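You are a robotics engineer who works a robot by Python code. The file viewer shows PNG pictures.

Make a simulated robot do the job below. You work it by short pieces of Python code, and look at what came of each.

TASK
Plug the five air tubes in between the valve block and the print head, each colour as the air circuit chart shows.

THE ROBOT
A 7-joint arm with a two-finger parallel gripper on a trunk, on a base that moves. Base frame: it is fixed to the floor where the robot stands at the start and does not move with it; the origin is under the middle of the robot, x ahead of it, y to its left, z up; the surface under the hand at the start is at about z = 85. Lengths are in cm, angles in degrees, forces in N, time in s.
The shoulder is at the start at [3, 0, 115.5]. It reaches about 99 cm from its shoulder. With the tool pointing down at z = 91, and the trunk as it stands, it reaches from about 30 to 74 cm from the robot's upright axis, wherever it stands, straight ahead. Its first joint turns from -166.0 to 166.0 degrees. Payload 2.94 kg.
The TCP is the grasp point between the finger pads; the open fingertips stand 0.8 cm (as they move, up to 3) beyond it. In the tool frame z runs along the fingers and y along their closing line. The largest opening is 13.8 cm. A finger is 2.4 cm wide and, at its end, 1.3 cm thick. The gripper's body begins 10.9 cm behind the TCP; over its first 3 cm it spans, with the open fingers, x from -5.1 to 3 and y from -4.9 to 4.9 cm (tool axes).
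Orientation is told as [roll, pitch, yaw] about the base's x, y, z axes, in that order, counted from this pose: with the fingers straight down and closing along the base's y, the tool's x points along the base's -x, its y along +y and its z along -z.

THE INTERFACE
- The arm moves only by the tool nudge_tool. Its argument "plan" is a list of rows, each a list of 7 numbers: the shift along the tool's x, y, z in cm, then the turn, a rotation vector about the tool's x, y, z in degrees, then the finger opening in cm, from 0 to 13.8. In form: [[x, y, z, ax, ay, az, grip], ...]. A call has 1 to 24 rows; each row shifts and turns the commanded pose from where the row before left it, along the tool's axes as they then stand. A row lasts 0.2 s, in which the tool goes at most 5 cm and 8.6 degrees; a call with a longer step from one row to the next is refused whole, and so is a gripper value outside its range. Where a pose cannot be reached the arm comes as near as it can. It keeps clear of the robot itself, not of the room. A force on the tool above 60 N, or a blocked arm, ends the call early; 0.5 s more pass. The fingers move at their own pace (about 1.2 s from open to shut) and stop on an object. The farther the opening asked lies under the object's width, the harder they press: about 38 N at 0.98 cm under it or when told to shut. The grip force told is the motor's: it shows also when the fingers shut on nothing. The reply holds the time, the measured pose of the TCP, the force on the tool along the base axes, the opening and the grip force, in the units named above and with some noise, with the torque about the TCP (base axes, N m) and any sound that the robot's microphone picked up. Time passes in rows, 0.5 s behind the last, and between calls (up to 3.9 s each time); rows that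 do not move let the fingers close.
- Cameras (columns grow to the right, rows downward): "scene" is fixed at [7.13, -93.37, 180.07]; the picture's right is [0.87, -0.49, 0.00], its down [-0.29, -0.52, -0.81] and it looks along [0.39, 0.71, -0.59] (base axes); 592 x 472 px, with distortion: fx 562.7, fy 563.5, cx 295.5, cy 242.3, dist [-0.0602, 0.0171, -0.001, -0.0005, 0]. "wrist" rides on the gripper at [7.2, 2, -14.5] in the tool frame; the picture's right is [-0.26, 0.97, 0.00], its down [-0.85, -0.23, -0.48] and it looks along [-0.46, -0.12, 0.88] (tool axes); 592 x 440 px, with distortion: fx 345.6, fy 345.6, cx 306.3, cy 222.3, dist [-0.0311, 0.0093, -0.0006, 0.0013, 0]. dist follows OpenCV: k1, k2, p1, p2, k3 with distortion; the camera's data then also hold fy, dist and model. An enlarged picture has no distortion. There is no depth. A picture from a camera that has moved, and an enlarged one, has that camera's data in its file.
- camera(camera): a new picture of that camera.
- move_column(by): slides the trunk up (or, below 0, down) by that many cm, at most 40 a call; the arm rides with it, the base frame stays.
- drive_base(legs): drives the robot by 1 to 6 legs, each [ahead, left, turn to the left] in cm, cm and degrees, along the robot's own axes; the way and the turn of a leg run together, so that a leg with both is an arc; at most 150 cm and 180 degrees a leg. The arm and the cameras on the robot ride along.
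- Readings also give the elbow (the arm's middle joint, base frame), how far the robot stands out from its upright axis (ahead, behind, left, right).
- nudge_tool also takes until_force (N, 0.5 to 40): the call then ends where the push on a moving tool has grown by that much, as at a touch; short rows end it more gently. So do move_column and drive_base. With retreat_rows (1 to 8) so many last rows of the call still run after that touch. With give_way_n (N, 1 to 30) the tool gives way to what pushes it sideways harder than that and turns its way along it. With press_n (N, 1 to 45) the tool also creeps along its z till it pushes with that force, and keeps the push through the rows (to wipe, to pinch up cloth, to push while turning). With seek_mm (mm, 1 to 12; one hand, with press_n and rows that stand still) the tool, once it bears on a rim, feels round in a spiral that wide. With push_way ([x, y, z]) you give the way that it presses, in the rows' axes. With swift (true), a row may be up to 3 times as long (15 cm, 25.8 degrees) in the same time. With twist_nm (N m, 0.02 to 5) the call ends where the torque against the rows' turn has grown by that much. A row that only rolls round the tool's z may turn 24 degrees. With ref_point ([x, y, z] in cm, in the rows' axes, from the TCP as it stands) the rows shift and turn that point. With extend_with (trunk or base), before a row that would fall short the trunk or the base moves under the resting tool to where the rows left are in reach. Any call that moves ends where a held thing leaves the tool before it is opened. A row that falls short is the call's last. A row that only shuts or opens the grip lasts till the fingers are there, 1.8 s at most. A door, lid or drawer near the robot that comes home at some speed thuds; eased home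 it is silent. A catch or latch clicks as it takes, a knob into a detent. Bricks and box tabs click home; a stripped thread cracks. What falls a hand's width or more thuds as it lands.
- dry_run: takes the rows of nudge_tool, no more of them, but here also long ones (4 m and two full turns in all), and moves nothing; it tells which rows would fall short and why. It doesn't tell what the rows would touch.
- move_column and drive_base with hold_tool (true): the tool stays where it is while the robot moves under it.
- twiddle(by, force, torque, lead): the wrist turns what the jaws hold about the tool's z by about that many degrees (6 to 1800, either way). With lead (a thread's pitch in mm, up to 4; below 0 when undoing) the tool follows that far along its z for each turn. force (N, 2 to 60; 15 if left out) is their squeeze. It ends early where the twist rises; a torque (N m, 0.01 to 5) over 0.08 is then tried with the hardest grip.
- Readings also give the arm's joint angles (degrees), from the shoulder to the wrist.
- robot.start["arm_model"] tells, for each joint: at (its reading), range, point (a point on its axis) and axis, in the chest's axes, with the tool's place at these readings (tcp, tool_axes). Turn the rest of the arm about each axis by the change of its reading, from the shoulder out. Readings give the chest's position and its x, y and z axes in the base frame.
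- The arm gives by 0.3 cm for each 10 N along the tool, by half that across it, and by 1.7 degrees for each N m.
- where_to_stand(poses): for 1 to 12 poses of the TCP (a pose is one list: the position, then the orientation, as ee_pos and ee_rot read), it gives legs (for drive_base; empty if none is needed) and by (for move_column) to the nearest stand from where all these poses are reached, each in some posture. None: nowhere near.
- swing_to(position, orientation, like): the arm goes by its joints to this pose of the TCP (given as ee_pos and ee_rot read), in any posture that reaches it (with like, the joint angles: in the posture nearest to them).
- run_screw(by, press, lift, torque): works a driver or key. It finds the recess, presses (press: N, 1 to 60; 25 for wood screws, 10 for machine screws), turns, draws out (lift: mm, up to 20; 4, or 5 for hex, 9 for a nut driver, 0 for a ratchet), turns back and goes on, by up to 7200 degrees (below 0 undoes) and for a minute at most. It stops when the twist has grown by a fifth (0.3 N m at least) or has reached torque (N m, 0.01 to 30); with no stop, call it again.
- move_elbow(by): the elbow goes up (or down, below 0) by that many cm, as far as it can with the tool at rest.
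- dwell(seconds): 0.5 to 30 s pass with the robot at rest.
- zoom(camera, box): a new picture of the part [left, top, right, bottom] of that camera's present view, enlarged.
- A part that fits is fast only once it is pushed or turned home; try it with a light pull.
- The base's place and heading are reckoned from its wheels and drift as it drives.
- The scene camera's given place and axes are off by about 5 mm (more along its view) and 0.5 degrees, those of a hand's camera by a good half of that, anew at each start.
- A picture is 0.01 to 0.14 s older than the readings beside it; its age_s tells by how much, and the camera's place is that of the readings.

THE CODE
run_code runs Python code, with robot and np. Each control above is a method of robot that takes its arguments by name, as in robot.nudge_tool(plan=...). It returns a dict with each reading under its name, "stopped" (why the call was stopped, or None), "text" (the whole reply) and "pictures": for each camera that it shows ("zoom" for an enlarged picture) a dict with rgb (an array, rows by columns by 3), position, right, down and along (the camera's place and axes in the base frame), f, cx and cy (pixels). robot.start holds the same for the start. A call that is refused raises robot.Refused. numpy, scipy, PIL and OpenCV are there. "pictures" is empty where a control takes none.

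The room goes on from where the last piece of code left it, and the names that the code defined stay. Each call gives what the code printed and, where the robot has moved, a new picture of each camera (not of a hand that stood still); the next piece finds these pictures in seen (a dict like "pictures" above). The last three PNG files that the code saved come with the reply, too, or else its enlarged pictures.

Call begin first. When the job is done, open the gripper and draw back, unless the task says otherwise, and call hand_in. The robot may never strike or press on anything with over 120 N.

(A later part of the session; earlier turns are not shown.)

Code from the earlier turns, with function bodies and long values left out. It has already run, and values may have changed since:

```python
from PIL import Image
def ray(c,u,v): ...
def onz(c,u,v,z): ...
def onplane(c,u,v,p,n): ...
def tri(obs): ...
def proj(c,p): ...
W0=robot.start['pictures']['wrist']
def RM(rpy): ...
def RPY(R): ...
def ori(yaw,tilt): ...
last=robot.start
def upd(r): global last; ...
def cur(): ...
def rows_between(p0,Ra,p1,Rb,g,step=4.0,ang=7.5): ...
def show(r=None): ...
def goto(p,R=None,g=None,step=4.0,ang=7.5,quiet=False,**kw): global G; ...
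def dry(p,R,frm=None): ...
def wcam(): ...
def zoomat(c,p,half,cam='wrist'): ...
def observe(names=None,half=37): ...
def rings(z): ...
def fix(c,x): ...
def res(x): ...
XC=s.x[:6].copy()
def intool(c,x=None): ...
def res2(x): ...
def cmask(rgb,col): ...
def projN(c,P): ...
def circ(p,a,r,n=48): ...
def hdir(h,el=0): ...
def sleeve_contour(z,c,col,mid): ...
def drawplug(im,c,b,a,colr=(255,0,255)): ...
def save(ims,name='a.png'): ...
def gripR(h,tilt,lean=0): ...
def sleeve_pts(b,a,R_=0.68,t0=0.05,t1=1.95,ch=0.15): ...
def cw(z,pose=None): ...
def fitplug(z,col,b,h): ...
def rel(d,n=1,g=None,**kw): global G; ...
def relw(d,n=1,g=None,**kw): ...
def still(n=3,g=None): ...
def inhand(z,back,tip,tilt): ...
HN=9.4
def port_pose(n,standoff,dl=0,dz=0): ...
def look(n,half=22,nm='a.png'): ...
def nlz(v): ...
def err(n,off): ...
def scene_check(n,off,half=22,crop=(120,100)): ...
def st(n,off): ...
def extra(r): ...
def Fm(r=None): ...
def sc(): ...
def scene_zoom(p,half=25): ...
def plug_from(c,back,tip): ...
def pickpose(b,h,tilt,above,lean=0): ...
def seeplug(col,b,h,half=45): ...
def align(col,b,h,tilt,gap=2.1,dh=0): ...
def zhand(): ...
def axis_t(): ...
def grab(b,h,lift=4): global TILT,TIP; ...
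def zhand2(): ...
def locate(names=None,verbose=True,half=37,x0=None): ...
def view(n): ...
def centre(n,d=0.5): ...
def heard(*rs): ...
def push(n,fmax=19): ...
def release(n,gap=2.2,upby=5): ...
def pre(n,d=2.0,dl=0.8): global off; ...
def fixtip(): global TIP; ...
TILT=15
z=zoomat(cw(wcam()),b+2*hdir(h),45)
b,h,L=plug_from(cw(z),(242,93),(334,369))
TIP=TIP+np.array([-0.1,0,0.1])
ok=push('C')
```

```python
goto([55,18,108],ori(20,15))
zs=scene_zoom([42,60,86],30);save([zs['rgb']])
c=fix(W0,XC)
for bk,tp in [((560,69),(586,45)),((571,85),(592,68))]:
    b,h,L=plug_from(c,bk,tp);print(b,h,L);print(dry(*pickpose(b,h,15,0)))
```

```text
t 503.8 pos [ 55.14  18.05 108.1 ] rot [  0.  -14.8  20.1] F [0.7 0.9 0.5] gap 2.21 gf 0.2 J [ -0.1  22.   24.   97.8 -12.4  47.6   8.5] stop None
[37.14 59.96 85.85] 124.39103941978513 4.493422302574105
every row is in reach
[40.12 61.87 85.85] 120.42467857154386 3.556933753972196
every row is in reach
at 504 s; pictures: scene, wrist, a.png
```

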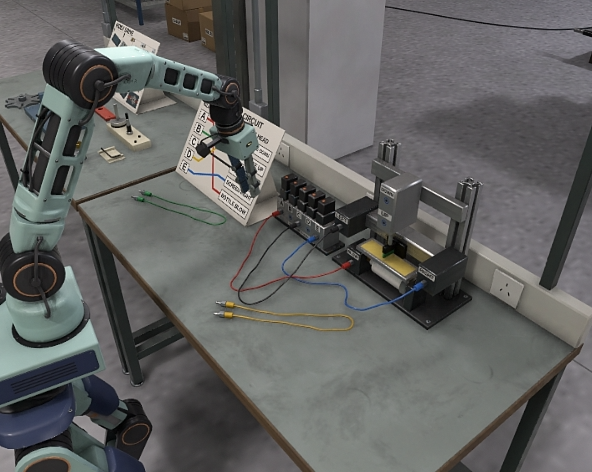

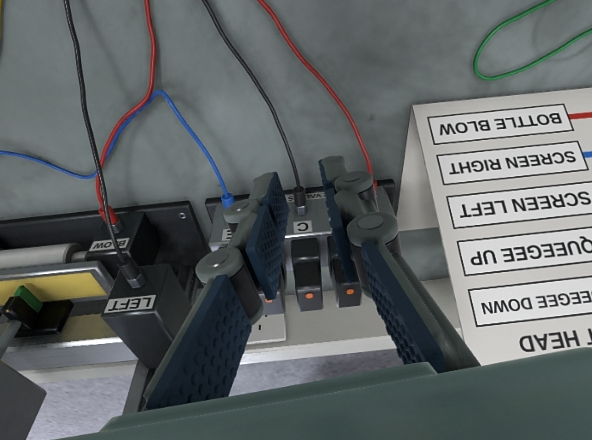

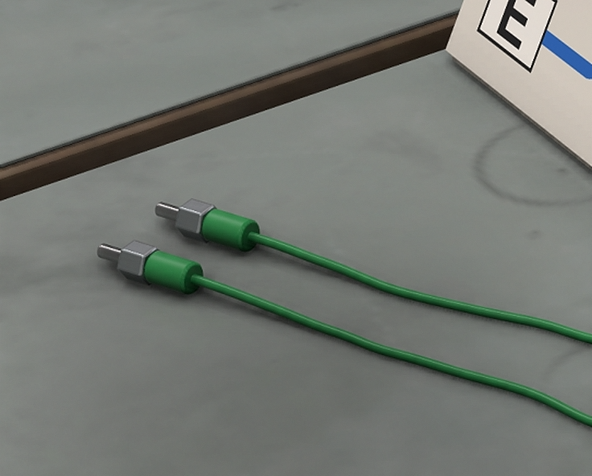

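```python
b,h,L=plug_from(zs,(196,279),(101,250));print(b,h,L)
goto([42,36,106],ori(80,15))
goto(*pickpose(b,h,15,10));still(3)
b,h,im=seeplug('green',b,h,half=40)
TILT=15
b,h=align('green',b,h,TILT,2.15)
```

```text
[37.54 59.51 85.85] 124.2043094103386 4.803453383875137
t 505.8 pos [ 41.96  36.19 105.81] rot [  0.1 -14.8  79.7] F [ 0.4 -0.4  0.1] gap 2.21 gf 0.2 J [ -3.4  27.6  44.8 100.3 -13.7  47.9 -28.7] stop None
t 507.5 pos [38.87 57.43 97.63] rot [  0.1 -15.1 124.5] F [0.8 0.3 0.5] gap 2.21 gf 0.0 J [-32.7  62.2  46.   55.9 -27.7  67.4 -58.2] stop None
plug [37.2  59.7  85.85] 124.8 [0.05 0.65 1.04] grip pt in tool [-0.39  0.22 12.53] axis [-0.96  0.01  0.26]
plug [37.17 59.81 85.85] 124.4 [0.05 0.64 1.04] grip pt in tool [-0.01  0.06  7.15] axis [-0.97 -0.01  0.25]
t 511.9 pos [37.39 59.34 89.98] rot [  0.1 -15.2 124.8] F [-0.5  0.8  0. ] gap 2.21 gf 0.0 J [-35.8  68.4  43.4  55.8 -29.3  60.6 -57.5] stop None
plug [37.2  59.7  85.85] 124.0 [0.1  0.62 1.06] grip pt in tool [ 0.07 -0.06  4.26] axis [-0.96 -0.02  0.26]
at 512 s; pictures: scene, wrist, a.png
```

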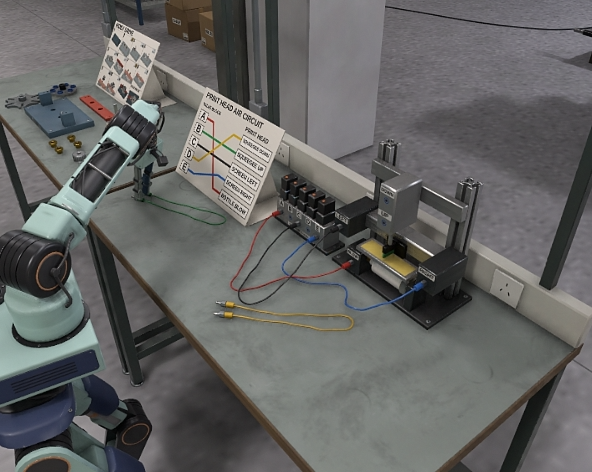

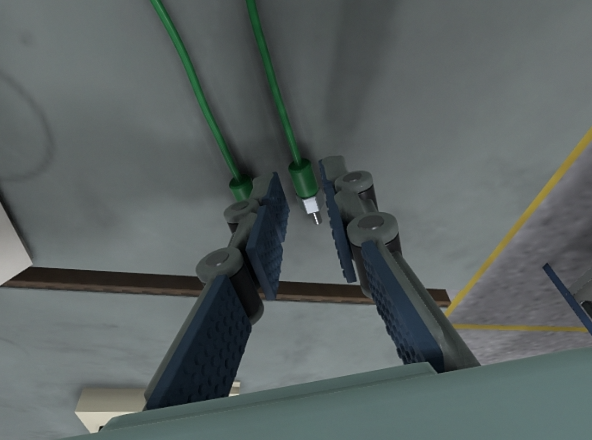

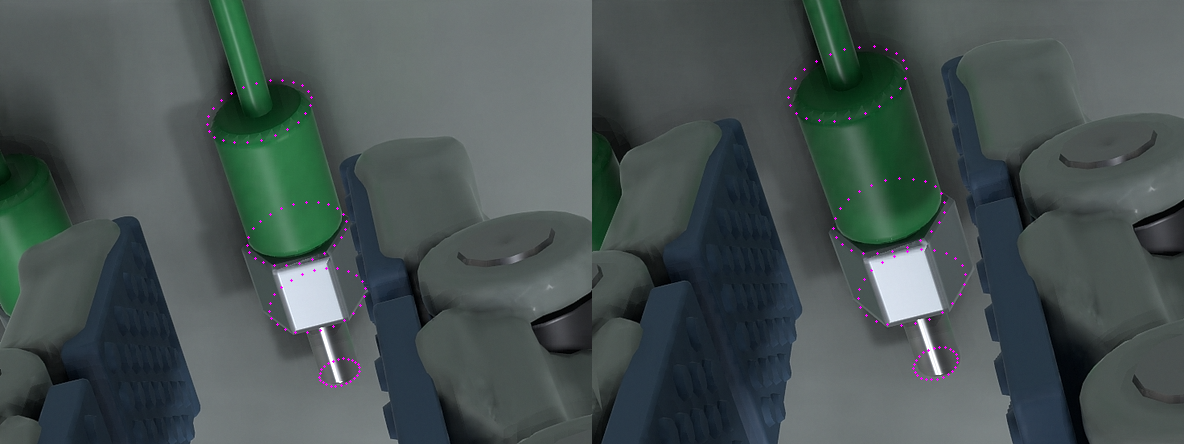

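```python
if grab(b,h):
    fixtip()
    Image.open('a.png').save('b.png')
    goto([41,50,106],ori(115,TILT),step=2.0,ang=5)
    s0=scene_zoom([44,45,92],60)
    goto([45,22,108],ori(70,TILT),step=2.0,ang=5)
    s1=scene_zoom([44,45,92],60);save([s0['rgb'],s1['rgb']])
```

```text
touch z 88.09 grip pt [-0.08 -0.03  2.34] F [ 0.37 -0.3   0.62] stopped in row 13: the force o
t 520.1 pos [37.19 59.68 92.15] rot [  0.1 -15.2 124.3] F [ 0.8 -0.4  0.5] gap 1.36 gf 38.1 J [-36.3  66.8  43.4  55.2 -28.4  62.3 -56.9] stop None
TIP [-3.86 -0.04  3.34] TILT 15.199054806358152
TIP [-3.86 -0.02  3.42]
t 522.4 pos [ 41.13  49.96 106.06] rot [ -0.1 -15.1 115.3] F [ 0.6 -0.1  0.1] gap 1.36 gf 37.7 J [-21.6  47.5  46.5  69.6 -21.1  66.4 -53.1] stop None
t 525.8 pos [ 44.93  22.18 107.98] rot [  0.2 -15.1  70.2] F [ 0.2  0.3 -0.6] gap 1.36 gf 37.5 J [ 17.7  16.5  45.4 109.8  -1.3  47.7 -44.1] stop None
at 526 s; pictures: scene, wrist, b.png, a.png
```

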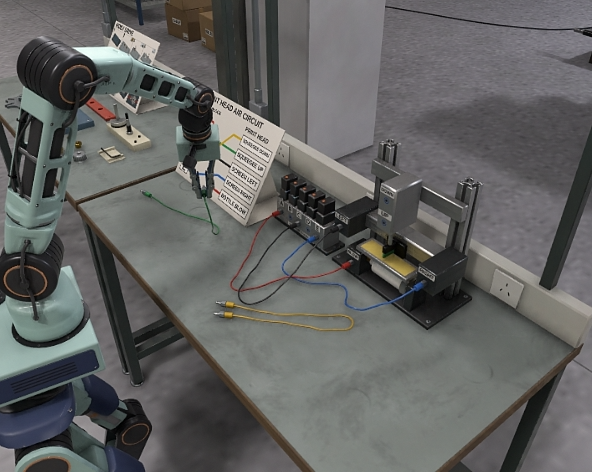

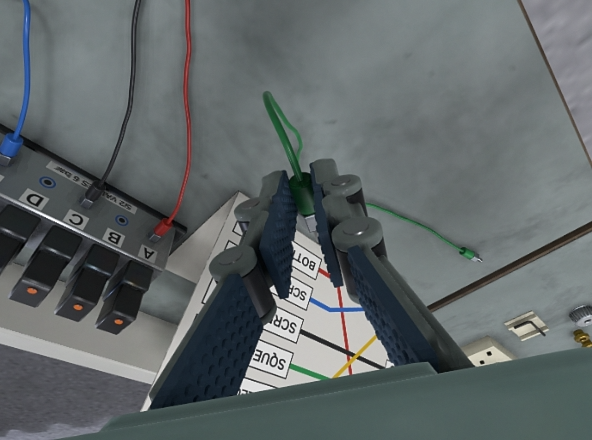

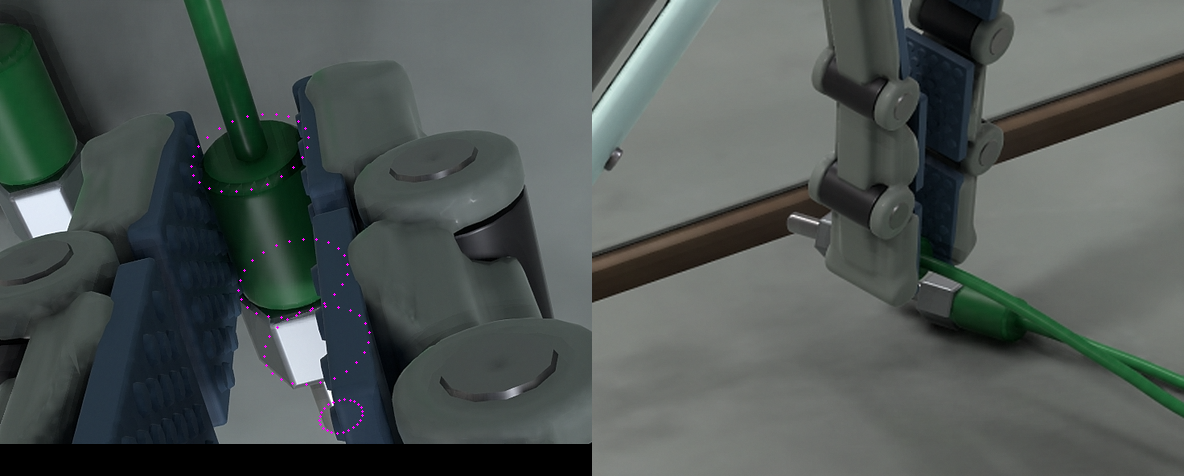

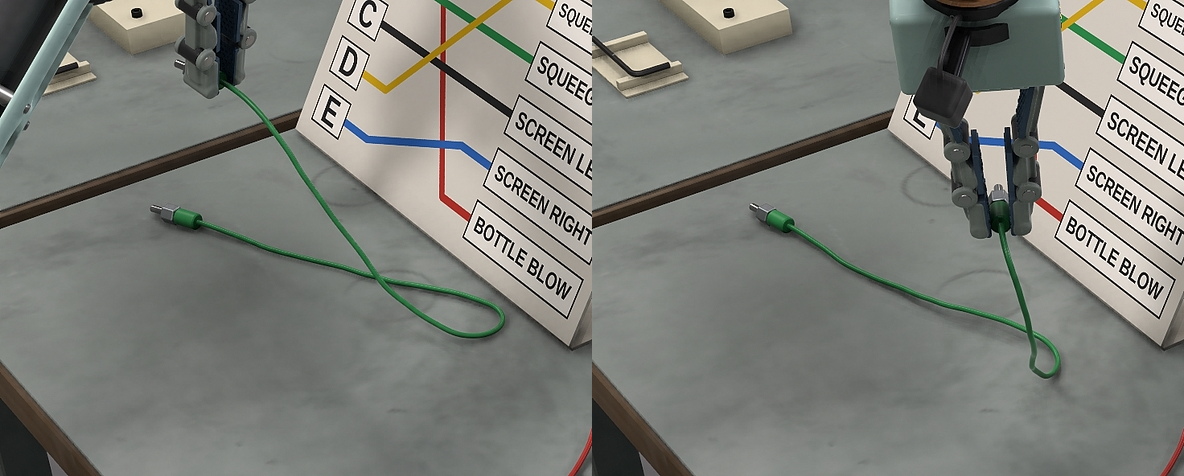

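```python
goto([47,-3,110],ori(20,TILT),step=2.0,ang=5,until_force=4)
s0=scene_zoom([48,28,92],75)
goto(*port_pose('B',9,0,11),step=2.0,ang=5)
s1=scene_zoom([48,28,92],75);save([s0['rgb'],s1['rgb']],'b.png')
pre('B',2.0,0.0)
```

```text
t 536.3 pos [ 46.83  -3.   109.96] rot [  0.3 -15.3  19.6] F [ 0.  -0.4  0.2] gap 1.36 gf 37.9 J [ 35.7   4.2  28.3 117.    7.3  46.  -31.8] stop None
t 539.6 pos [ 56.96  21.98 102.81] rot [ -0.5 -15.4   9.5] F [-0.4  0.1 -0.6] gap 1.36 gf 38.1 J [ -4.9  30.7  25.9  94.9 -25.3  44.7  32.6] stop None
t 546.3 pos [63.85 23.27 91.79] rot [  0.3 -15.1   9.4] F [-0.2 -0.6 -0.3] gap 1.36 gf 38.0 J [ -7.9  49.2  22.2  81.6 -30.9  39.9  33.2] stop None
rings [] offset n,lat,z [0. 0. 0.] res []
e [-2.05  0.09 -0.11]
at 546 s; pictures: scene, wrist, b.png, a.png
```

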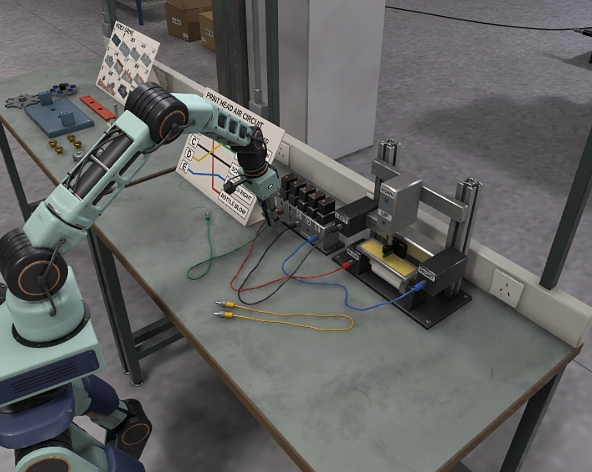

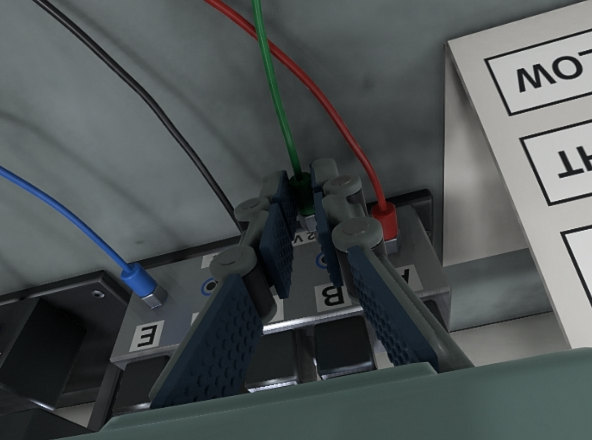

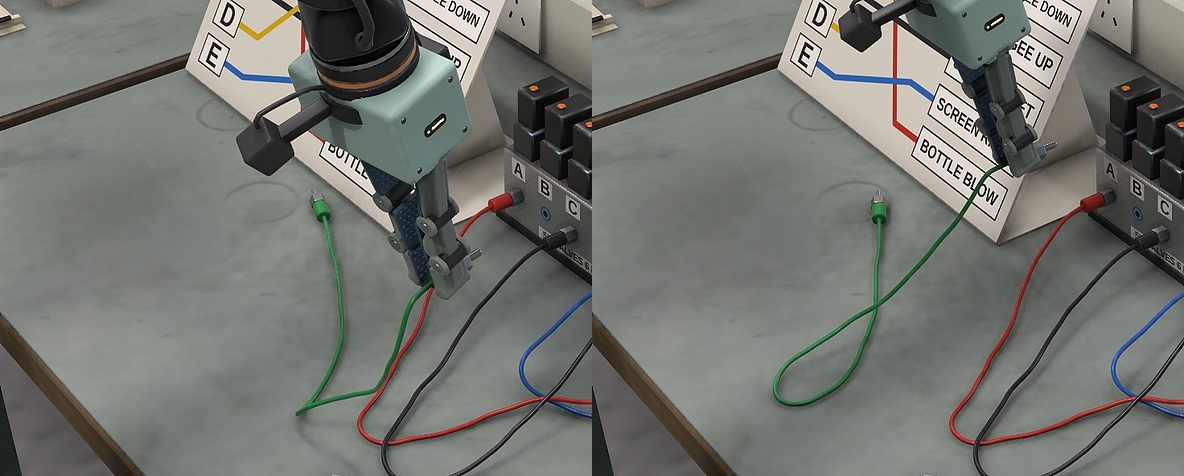

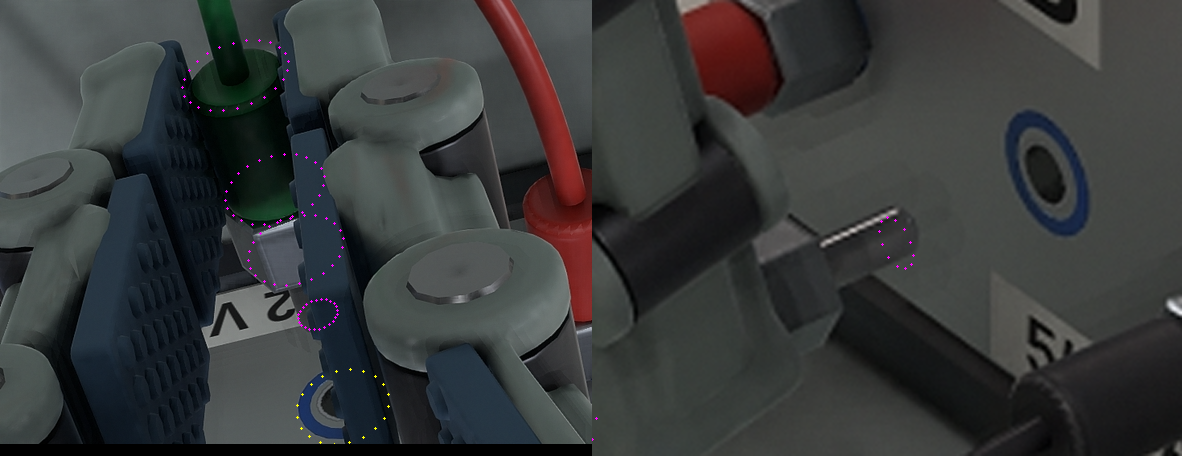

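```python
TIP=TIP+np.array([-0.07,0,-0.05])
centre('B');ok=push('B')
if ok: release('B',gap=2.0)
else: view('B')
```

```text
centred [-0.35 -0.03 -0.02] [-0.04 -0.17  0.12]
[-0.21 -0.01  0.1 ] [-0.24 -0.25 -0.31] 
[0.   0.02 0.07] [ 0.06  0.02 -0.54] 
[ 0.17  0.1  -0.01] [-1.13 -1.26 -0.86] 
[ 0.3   0.05 -0.09] [-1.13 -0.55 -1.06] 
[ 0.51 -0.1  -0.02] [-3.89 -0.79 -0.62] 
[ 0.78 -0.06 -0.01] [-2.47 -0.85 -0.48] 
[ 0.85 -0.14 -0.17] [-5.92 -1.29 -0.03] 
[ 0.94 -0.08 -0.02] [-9.81 -0.94  0.91] 
[ 1.25 -0.06 -0.01] [-8.75 -0.6   0.32] ['heard: snap']
[ 1.46 -0.05 -0.01] [-12.63  -0.53   0.76] 
[ 1.47 -0.06 -0.02] [-17.8   -1.11   1.82] 
[ 1.48 -0.05 -0.06] [-22.6   -1.59   1.31] 
snap True
pull [ 5.19  1.28 -3.58] depth 1.48 -> 1.48
t 575.3 pos [66.1  23.45 96.73] rot [  0.  -15.5   9.5] F [1.3 0.  0.4] gap 2.0 gf 0.7 J [ -7.8  48.1  23.4  74.7 -28.2  47.2  29.2] stop None
at 575 s; pictures: scene, wrist, a.png
```

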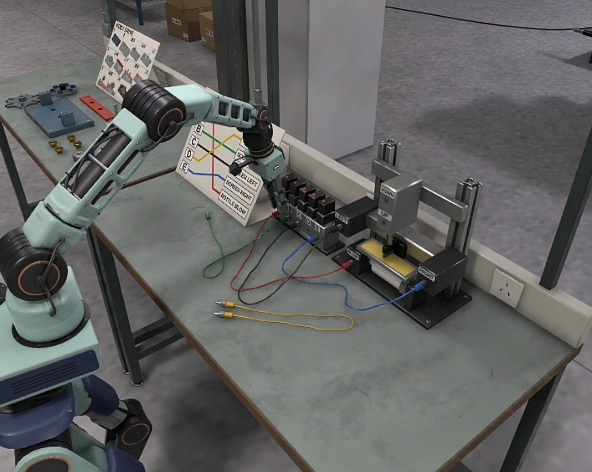

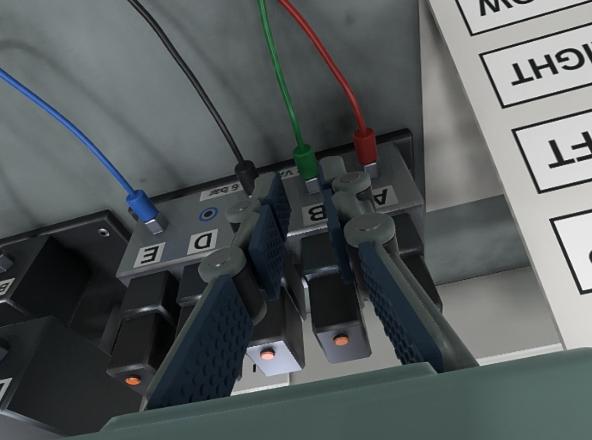

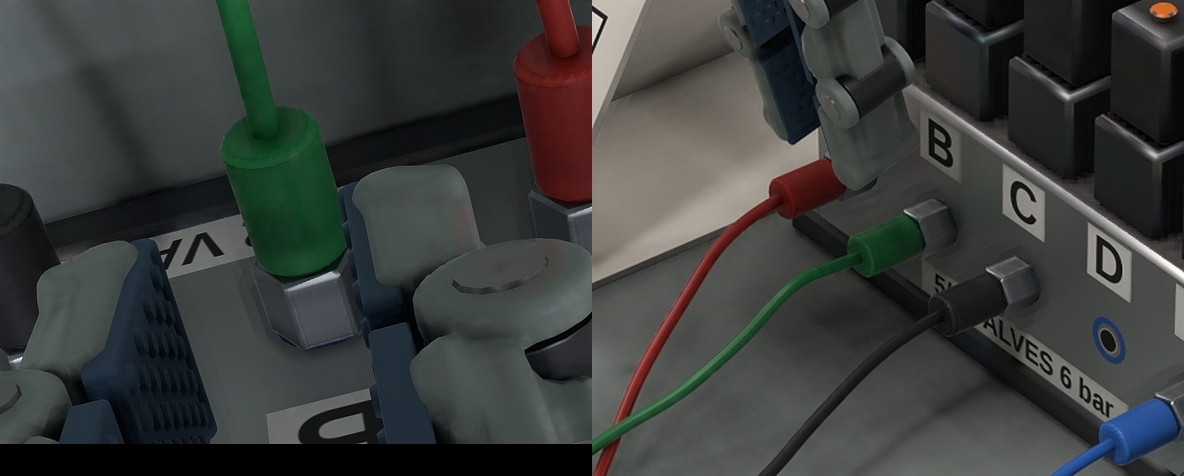

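```python
goto([55,20,106],ori(20,15))
zs=scene_zoom([50,30,86],48);save([zs['rgb']],'b.png')
cs=sc();b,h,L=plug_from(cs,(209,220),(207,209));print(b,h,L,nlz(b))
goto([47,32,104],ori(h,15));still(3)
b,h,im=seeplug('green',b,h,half=45);save([im])
```

```text
t 576.7 pos [ 54.93  19.86 106.2 ] rot [  0.1 -14.8  19.7] F [0.1 0.  0.6] gap 2.0 gf 0.0 J [  5.1  25.6  34.   98.6 -21.   46.4  17.3] stop None
[51.3  39.4  85.85] 73.76184406373365 6.060445398138152 [57.05 30.49 85.85]
t 579.0 pos [ 47.01  32.14 103.8 ] rot [  0.3 -15.1  73.7] F [ 0.6 -0.1 -1.1] gap 2.0 gf 0.1 J [  7.4  34.3  52.5  99.1 -23.6  47.9 -22.7] stop None
plug [51.36 40.25 85.85] 75.3 [0.07 0.64 1.03] grip pt in tool [-4.66 -1.96 19.95] axis [-0.96  0.03  0.26]
at 580 s; pictures: scene, wrist, b.png, a.png
```

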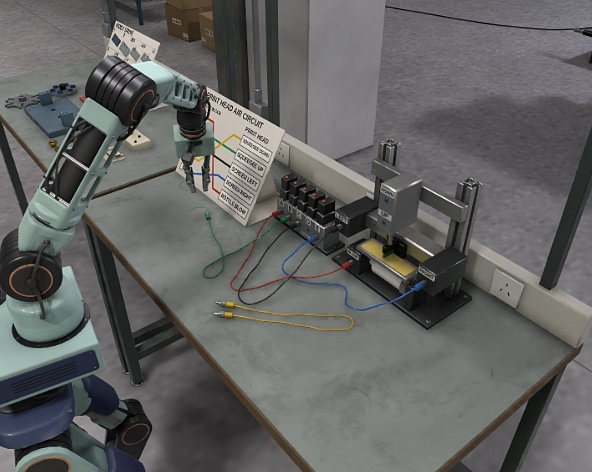

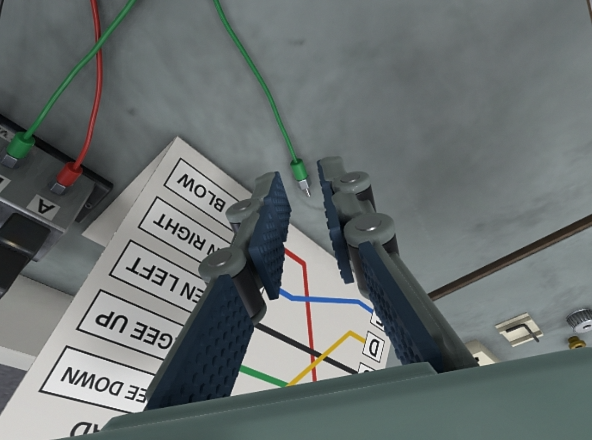

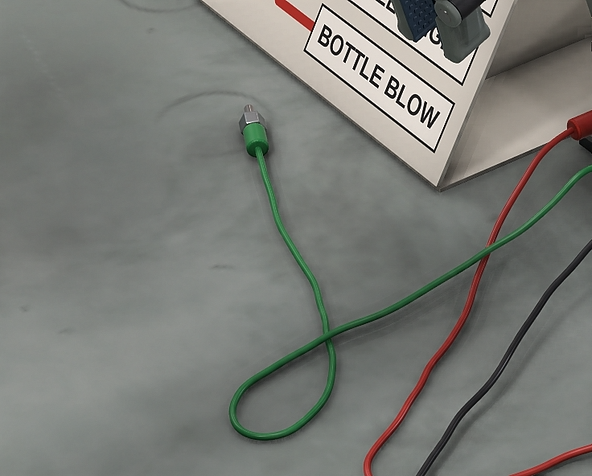

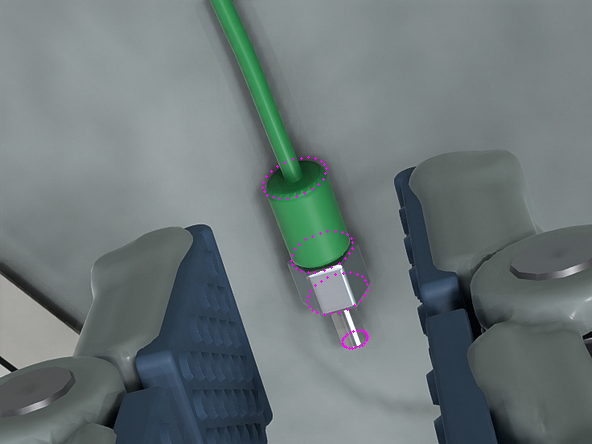

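```python
TILT=16
b,h=align('green',b,h,TILT,2.2)
```

```text
plug [51.32 40.2  85.85] 74.4 [0.06 0.64 1.03] grip pt in tool [0.08 0.18 7.42] axis [-0.96 -0.02  0.27]
t 584.1 pos [51.13 39.67 89.91] rot [ -0.1 -15.9  74.5] F [-0.3  0.4 -0.5] gap 2.17 gf 0.1 J [ -9.8  53.8  39.4  86.5 -33.5  38.7 -17.2] stop None
plug [51.32 40.16 85.85] 75.1 [0.07 0.63 1.04] grip pt in tool [-0.02 -0.04  4.23] axis [-0.96  0.01  0.27]
at 584 s; pictures: scene, wrist, a.png
```

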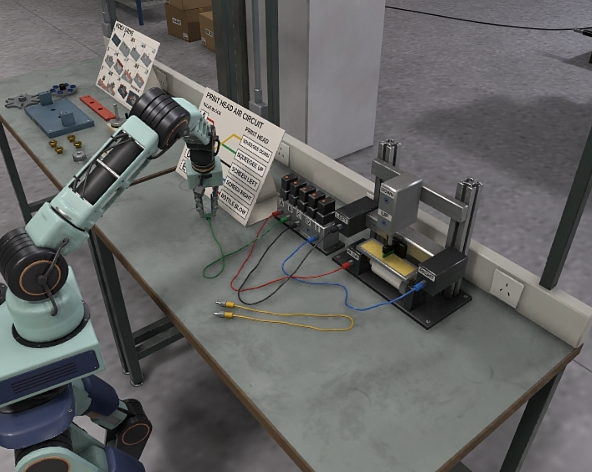

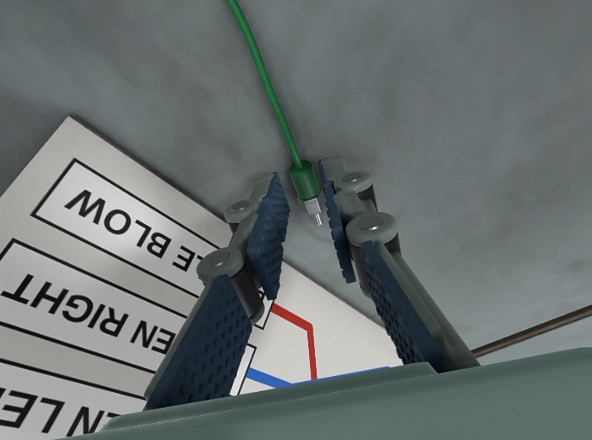

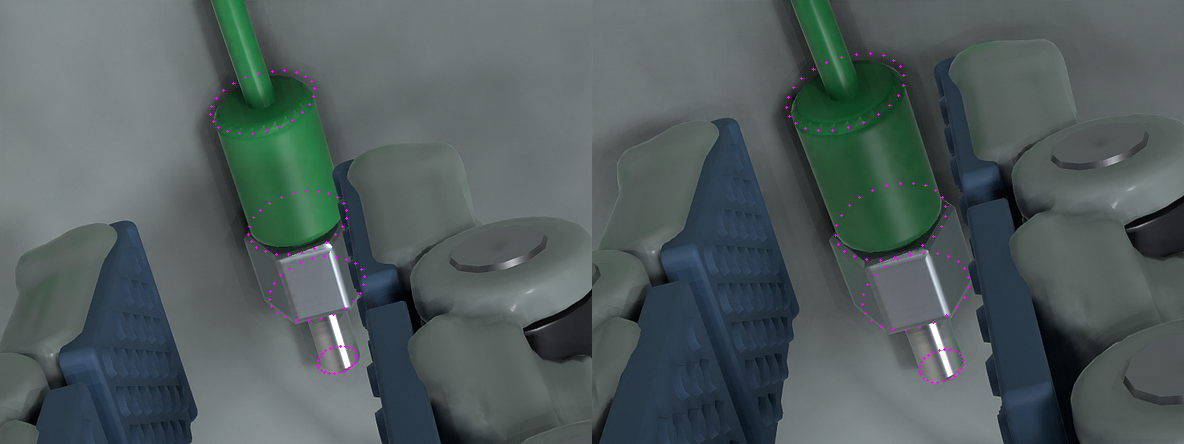

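```python
if grab(b,h):
    fixtip()
    Image.open('a.png').save('b.png')
    goto([46,38,104],ori(65,TILT),step=2.0,ang=5)
    goto([42,33,124],ori(50,TILT),step=2.0,ang=5,until_force=3)
    s0=scene_zoom([52,22,102],85)
    goto([52,5,124],ori(15,TILT),step=2.0,ang=5,until_force=3)
    s1=scene_zoom([52,22,102],85);save([s0['rgb'],s1['rgb']])
```

```text
touch z 88.14 grip pt [ 0.   -0.25  2.38] F [ 0.12 -0.03  0.26] stopped in row 12: the force o
t 590.9 pos [51.17 40.3  92.05] rot [  0.  -15.9  74.4] F [-0.3  0.4  0.2] gap 1.37 gf 37.6 J [-10.   52.2  40.2  85.5 -32.1  41.  -17.7] stop None
TIP [-3.8  -0.04  3.45] TILT 15.899108998571144
TIP [-3.8  -0.02  3.46]
t 592.8 pos [ 45.88  37.9  104.07] rot [ -0.1 -15.9  65. ] F [0.4 0.1 0.2] gap 1.37 gf 37.9 J [ -6.   33.   44.2  95.9 -23.1  45.8  -8.6] stop None
t 601.6 pos [ 42.06  32.98 124.03] rot [  0.2 -16.1  50.2] F [0.  0.7 0.5] gap 1.37 gf 37.9 J [ 3.6 11.9 49.9 87.8 -7.7 68.6 -4. ] stop None
t 613.9 pos [ 51.91   4.75 123.9 ] rot [  0.  -15.8  14.6] F [-0.1 -0.6 -0.2] gap 1.37 gf 37.1 J [24.1  6.1 31.  91.5 -1.  67.7 -8. ] stop None
at 614 s; pictures: scene, wrist, b.png, a.png
```

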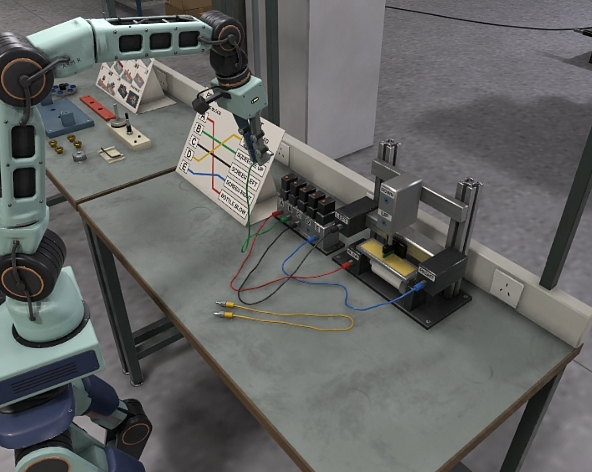

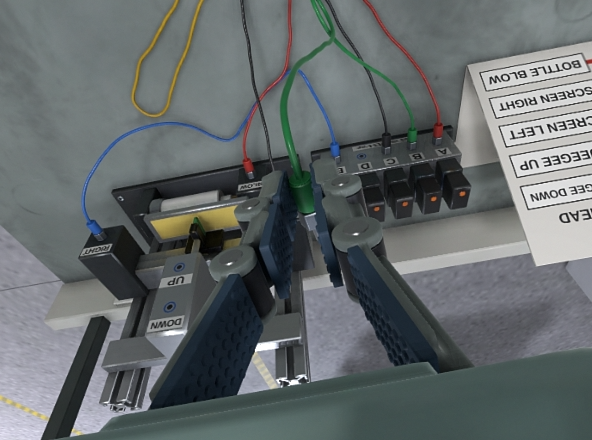

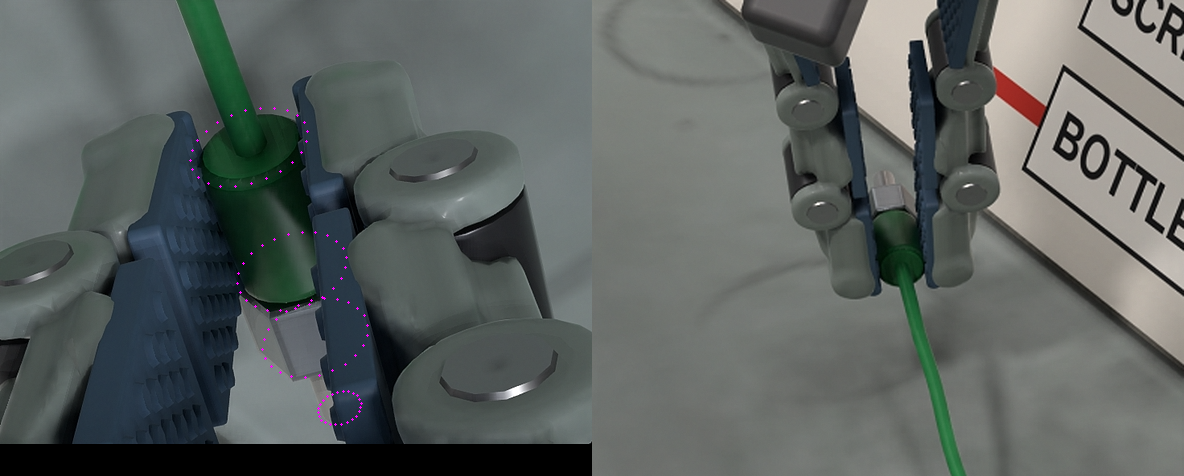

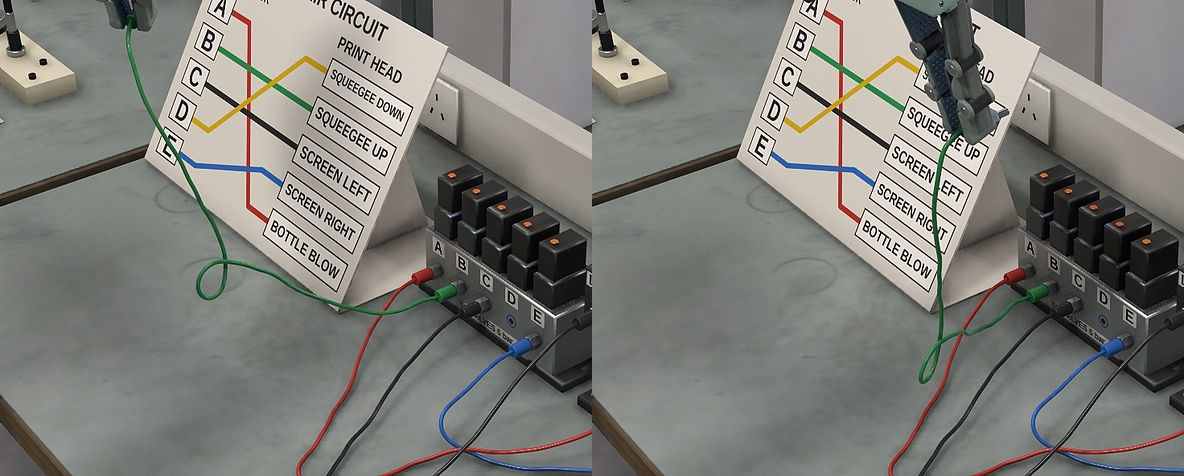

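```python
ims=[]
goto([50,12,128],ori(90,TILT),step=2.0,ang=6)
ims.append(scene_zoom([52,18,104],70)['rgb'])
goto([48,14,130],ori(165,TILT),step=2.0,ang=6);upd(robot.dwell(seconds=2))
ims.append(scene_zoom([52,18,104],70)['rgb']);save(ims)
```

```text
t 616.8 pos [ 49.85  12.28 127.91] rot [  0.  -15.9  90.1] F [-0.4 -0.6 -0.1] gap 1.37 gf 37.7 J [ 26.4  18.3  44.3  73.3   2.6  89.  -74.1] stop None
t 620.1 pos [ 48.07  13.87 130.13] rot [ -0.3 -15.4 164. ] F [ 0.3  0.  -0.2] gap 1.37 gf 37.6 J [  -0.9   29.    23.1   49.9   -1.3  115.  -141.9] stop None
at 622 s; pictures: scene, wrist, a.png
```

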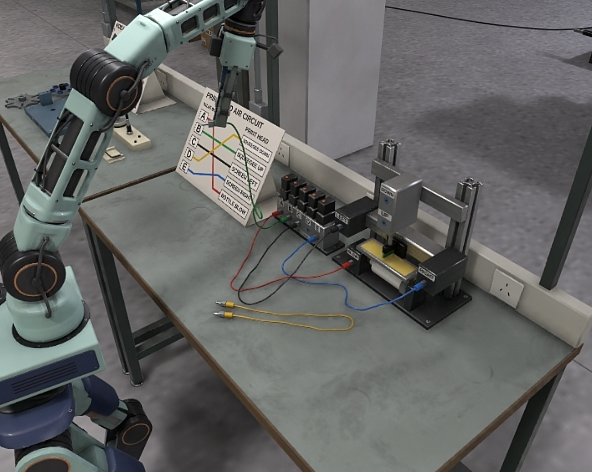

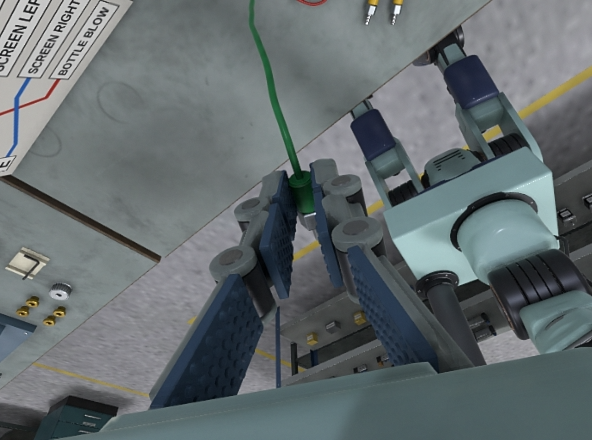

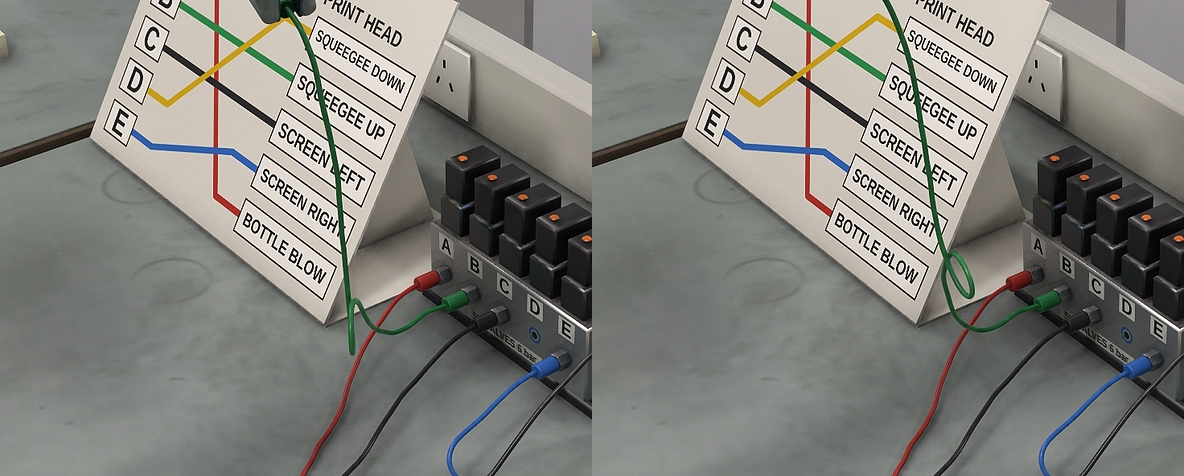

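```python
ims=[]
goto([44,10,131],ori(164,2),step=1.0,ang=4,until_force=2.5);upd(robot.dwell(seconds=1));print(Fm())
ims.append(scene_zoom([54,18,104],60)['rgb'])
goto([42,7,132.5],ori(164,2),step=0.7,ang=4,until_force=2.5);upd(robot.dwell(seconds=1));print(Fm())
ims.append(scene_zoom([54,18,104],60)['rgb']);save(ims)
```

```text
t 624.7 pos [ 43.86   9.98 131.05] rot [  0.1  -2.3 163.8] F [-0.4  0.4  0.1] gap 1.37 gf 38.0 J [   5.5    9.2   22.2   74.3   -2.3   99.2 -147.6] stop None
[ 0.12 -0.15 -0.2 ]
t 627.8 pos [ 42.17   6.94 132.39] rot [ -0.3  -1.7 163.8] F [ 0.1  1.1 -0.3] gap 1.37 gf 38.2 J [   8.9    4.9   20.2   76.7   -0.6  100.1 -152.7] stop None
[-0.18 -0.08 -0.17]
at 629 s; pictures: scene, wrist, a.png
```

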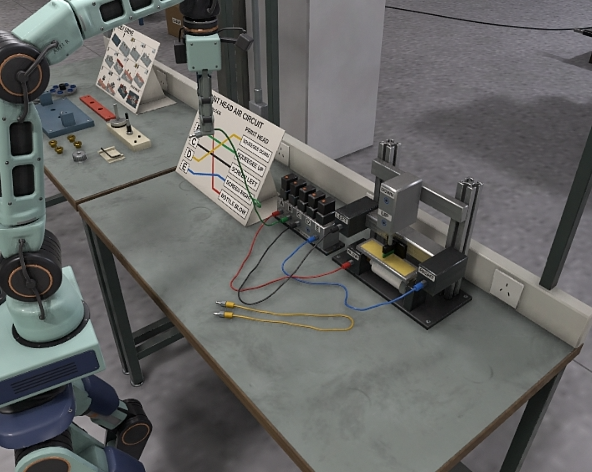

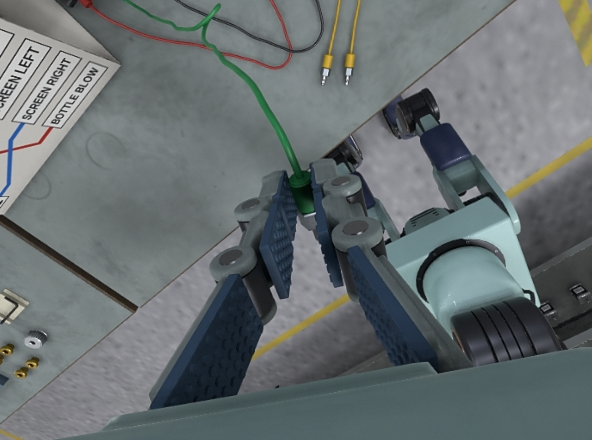

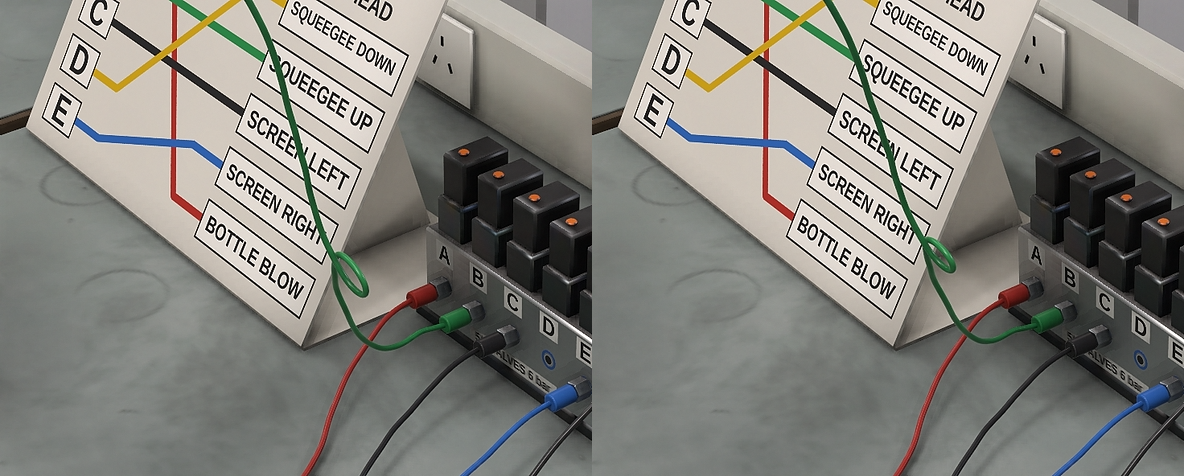

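```python
ims=[]
goto([41,4,134],ori(168,2),step=0.7,ang=4,until_force=2.5);upd(robot.dwell(seconds=1));print(Fm())
ims.append(scene_zoom([54,18,104],60)['rgb'])
goto([40,2,135.5],ori(168,2),step=0.5,ang=4,until_force=2.5);upd(robot.dwell(seconds=1));print(Fm())
ims.append(scene_zoom([54,18,104],60)['rgb']);save(ims)
```

```text
t 630.7 pos [ 40.79   3.98 134.06] rot [  0.4  -1.9 168.3] F [-0.1  0.7 -0.7] gap 1.37 gf 37.6 J [  11.3    3.3   18.4   75.8   -0.8  103.1 -161.4] stop None
[ 0.37  0.04 -0.52]
t 633.4 pos [ 40.03   2.13 135.51] rot [ -0.3  -2.3 167.9] F [ 0.4 -0.5 -0.7] gap 1.37 gf 37.4 J [  13.3    2.5   16.7   74.     0.2  105.7 -164.4] stop None
[ 0.43  0.14 -0.39]
at 634 s; pictures: scene, wrist, a.png
```

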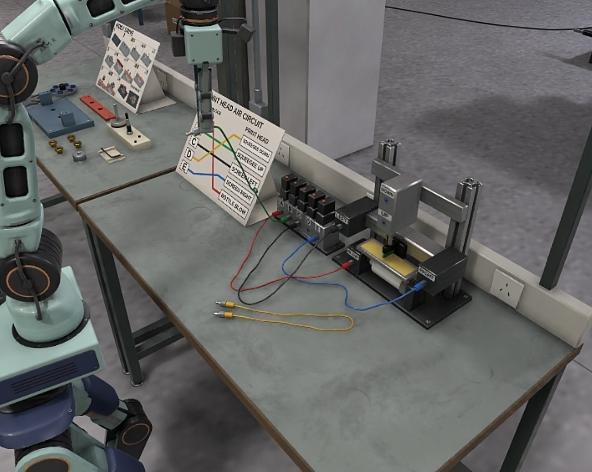

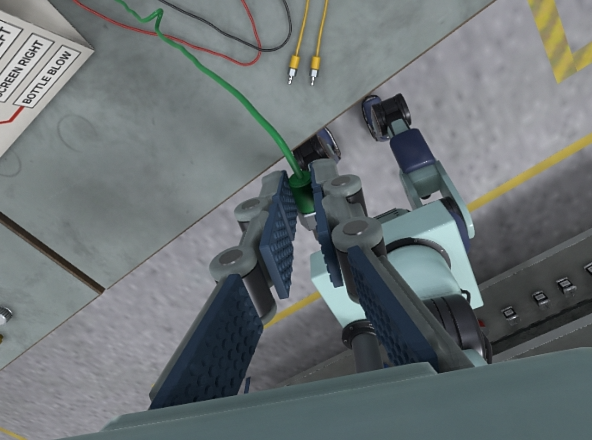

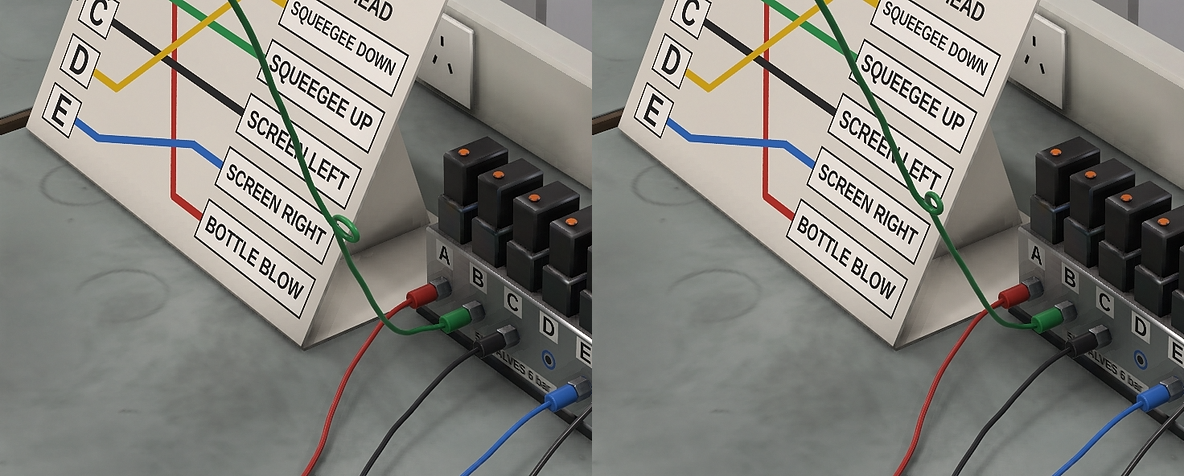

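```python
ims=[]
goto([40,18,126],ori(175,5),step=1.5,ang=4,until_force=3)
print(dry([36,48,92],ori(185,TILT)))
goto([36,44,110],ori(185,12),step=1.5,ang=4)
ims.append(scene_zoom([48,35,94],65)['rgb'])
goto([35,47,91],ori(185,TILT),step=1.5,ang=4)
ims.append(scene_zoom([48,35,94],65)['rgb']);save(ims)
```

```text
t 642.3 pos [ 40.15  18.   126.06] rot [ -0.4  -4.9 175. ] F [0.2 0.6 0.2] gap 1.37 gf 38.2 J [  -0.4    8.3   27.    83.8   -0.8   92.8 -147.6] stop None
every row is in reach
t 647.0 pos [ 35.87  43.74 109.85] rot [   0.2  -11.8 -174.9] F [-0.2 -0.5 -0.5] gap 1.37 gf 37.9 J [ -29.9   39.7   33.3   69.2  -11.3   83.8 -124.9] stop None
t 650.2 pos [34.82 46.94 90.93] rot [  -0.2  -16.4 -175.1] F [ 0.3 -0.1 -0.2] gap 1.37 gf 38.2 J [ -33.2   57.5   31.    70.6  -14.6   68.1 -124.4] stop None
at 650 s; pictures: scene, wrist, a.png
```

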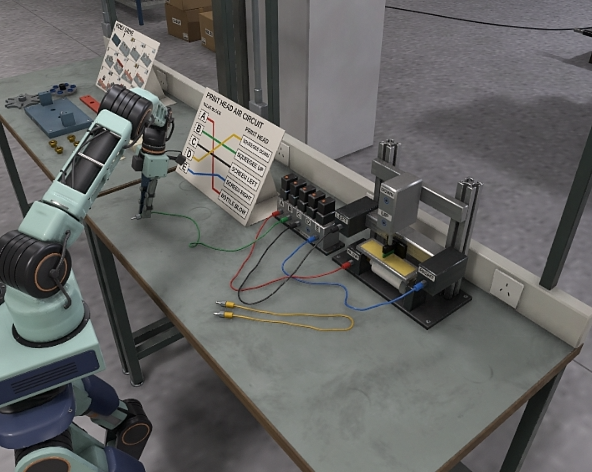

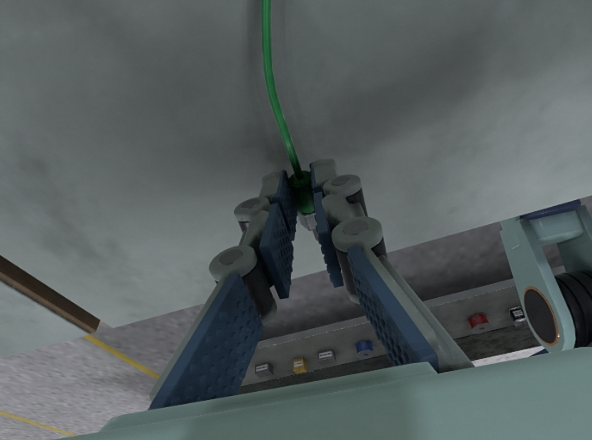

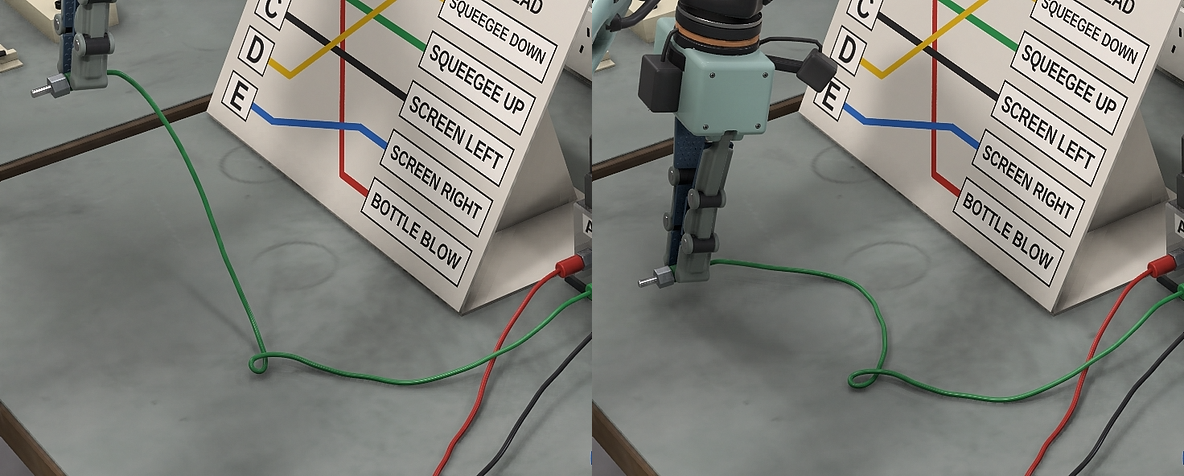

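```python
def allow(): return [l for l in last['text'].split('\n') if 'allow' in l]
print(allow())
goto([38,47,93],ori(205,TILT),step=1.5,ang=4)
goto([36,42,92],ori(228,TILT),step=1.0,ang=4);print(allow(),last['elbow'])
save([scene_zoom([48,35,92],60)['rgb']])
```

```text
["joints allow a turn about the tool's z of: [330.0, -70.0]"]
t 651.9 pos [38.11 47.05 93.12] rot [   0.5  -15.7 -155.2] F [0.8 0.2 0.7] gap 1.37 gf 37.8 J [ -35.5   62.    32.5   57.5  -21.    80.5 -142.6] stop None
t 653.4 pos [35.93 42.05 92.11] rot [  -0.2  -16.1 -131.8] F [ 0.2  1.5 -0.4] gap 1.37 gf 37.5 J [ -31.2   56.5   35.6   73.5  -27.4   75.4 -159.5] stop None
["joints allow a turn about the tool's z of: [360.0, -20.0]"] [29.14, 18.03, 132.77]
at 653 s; pictures: scene, wrist, a.png
```

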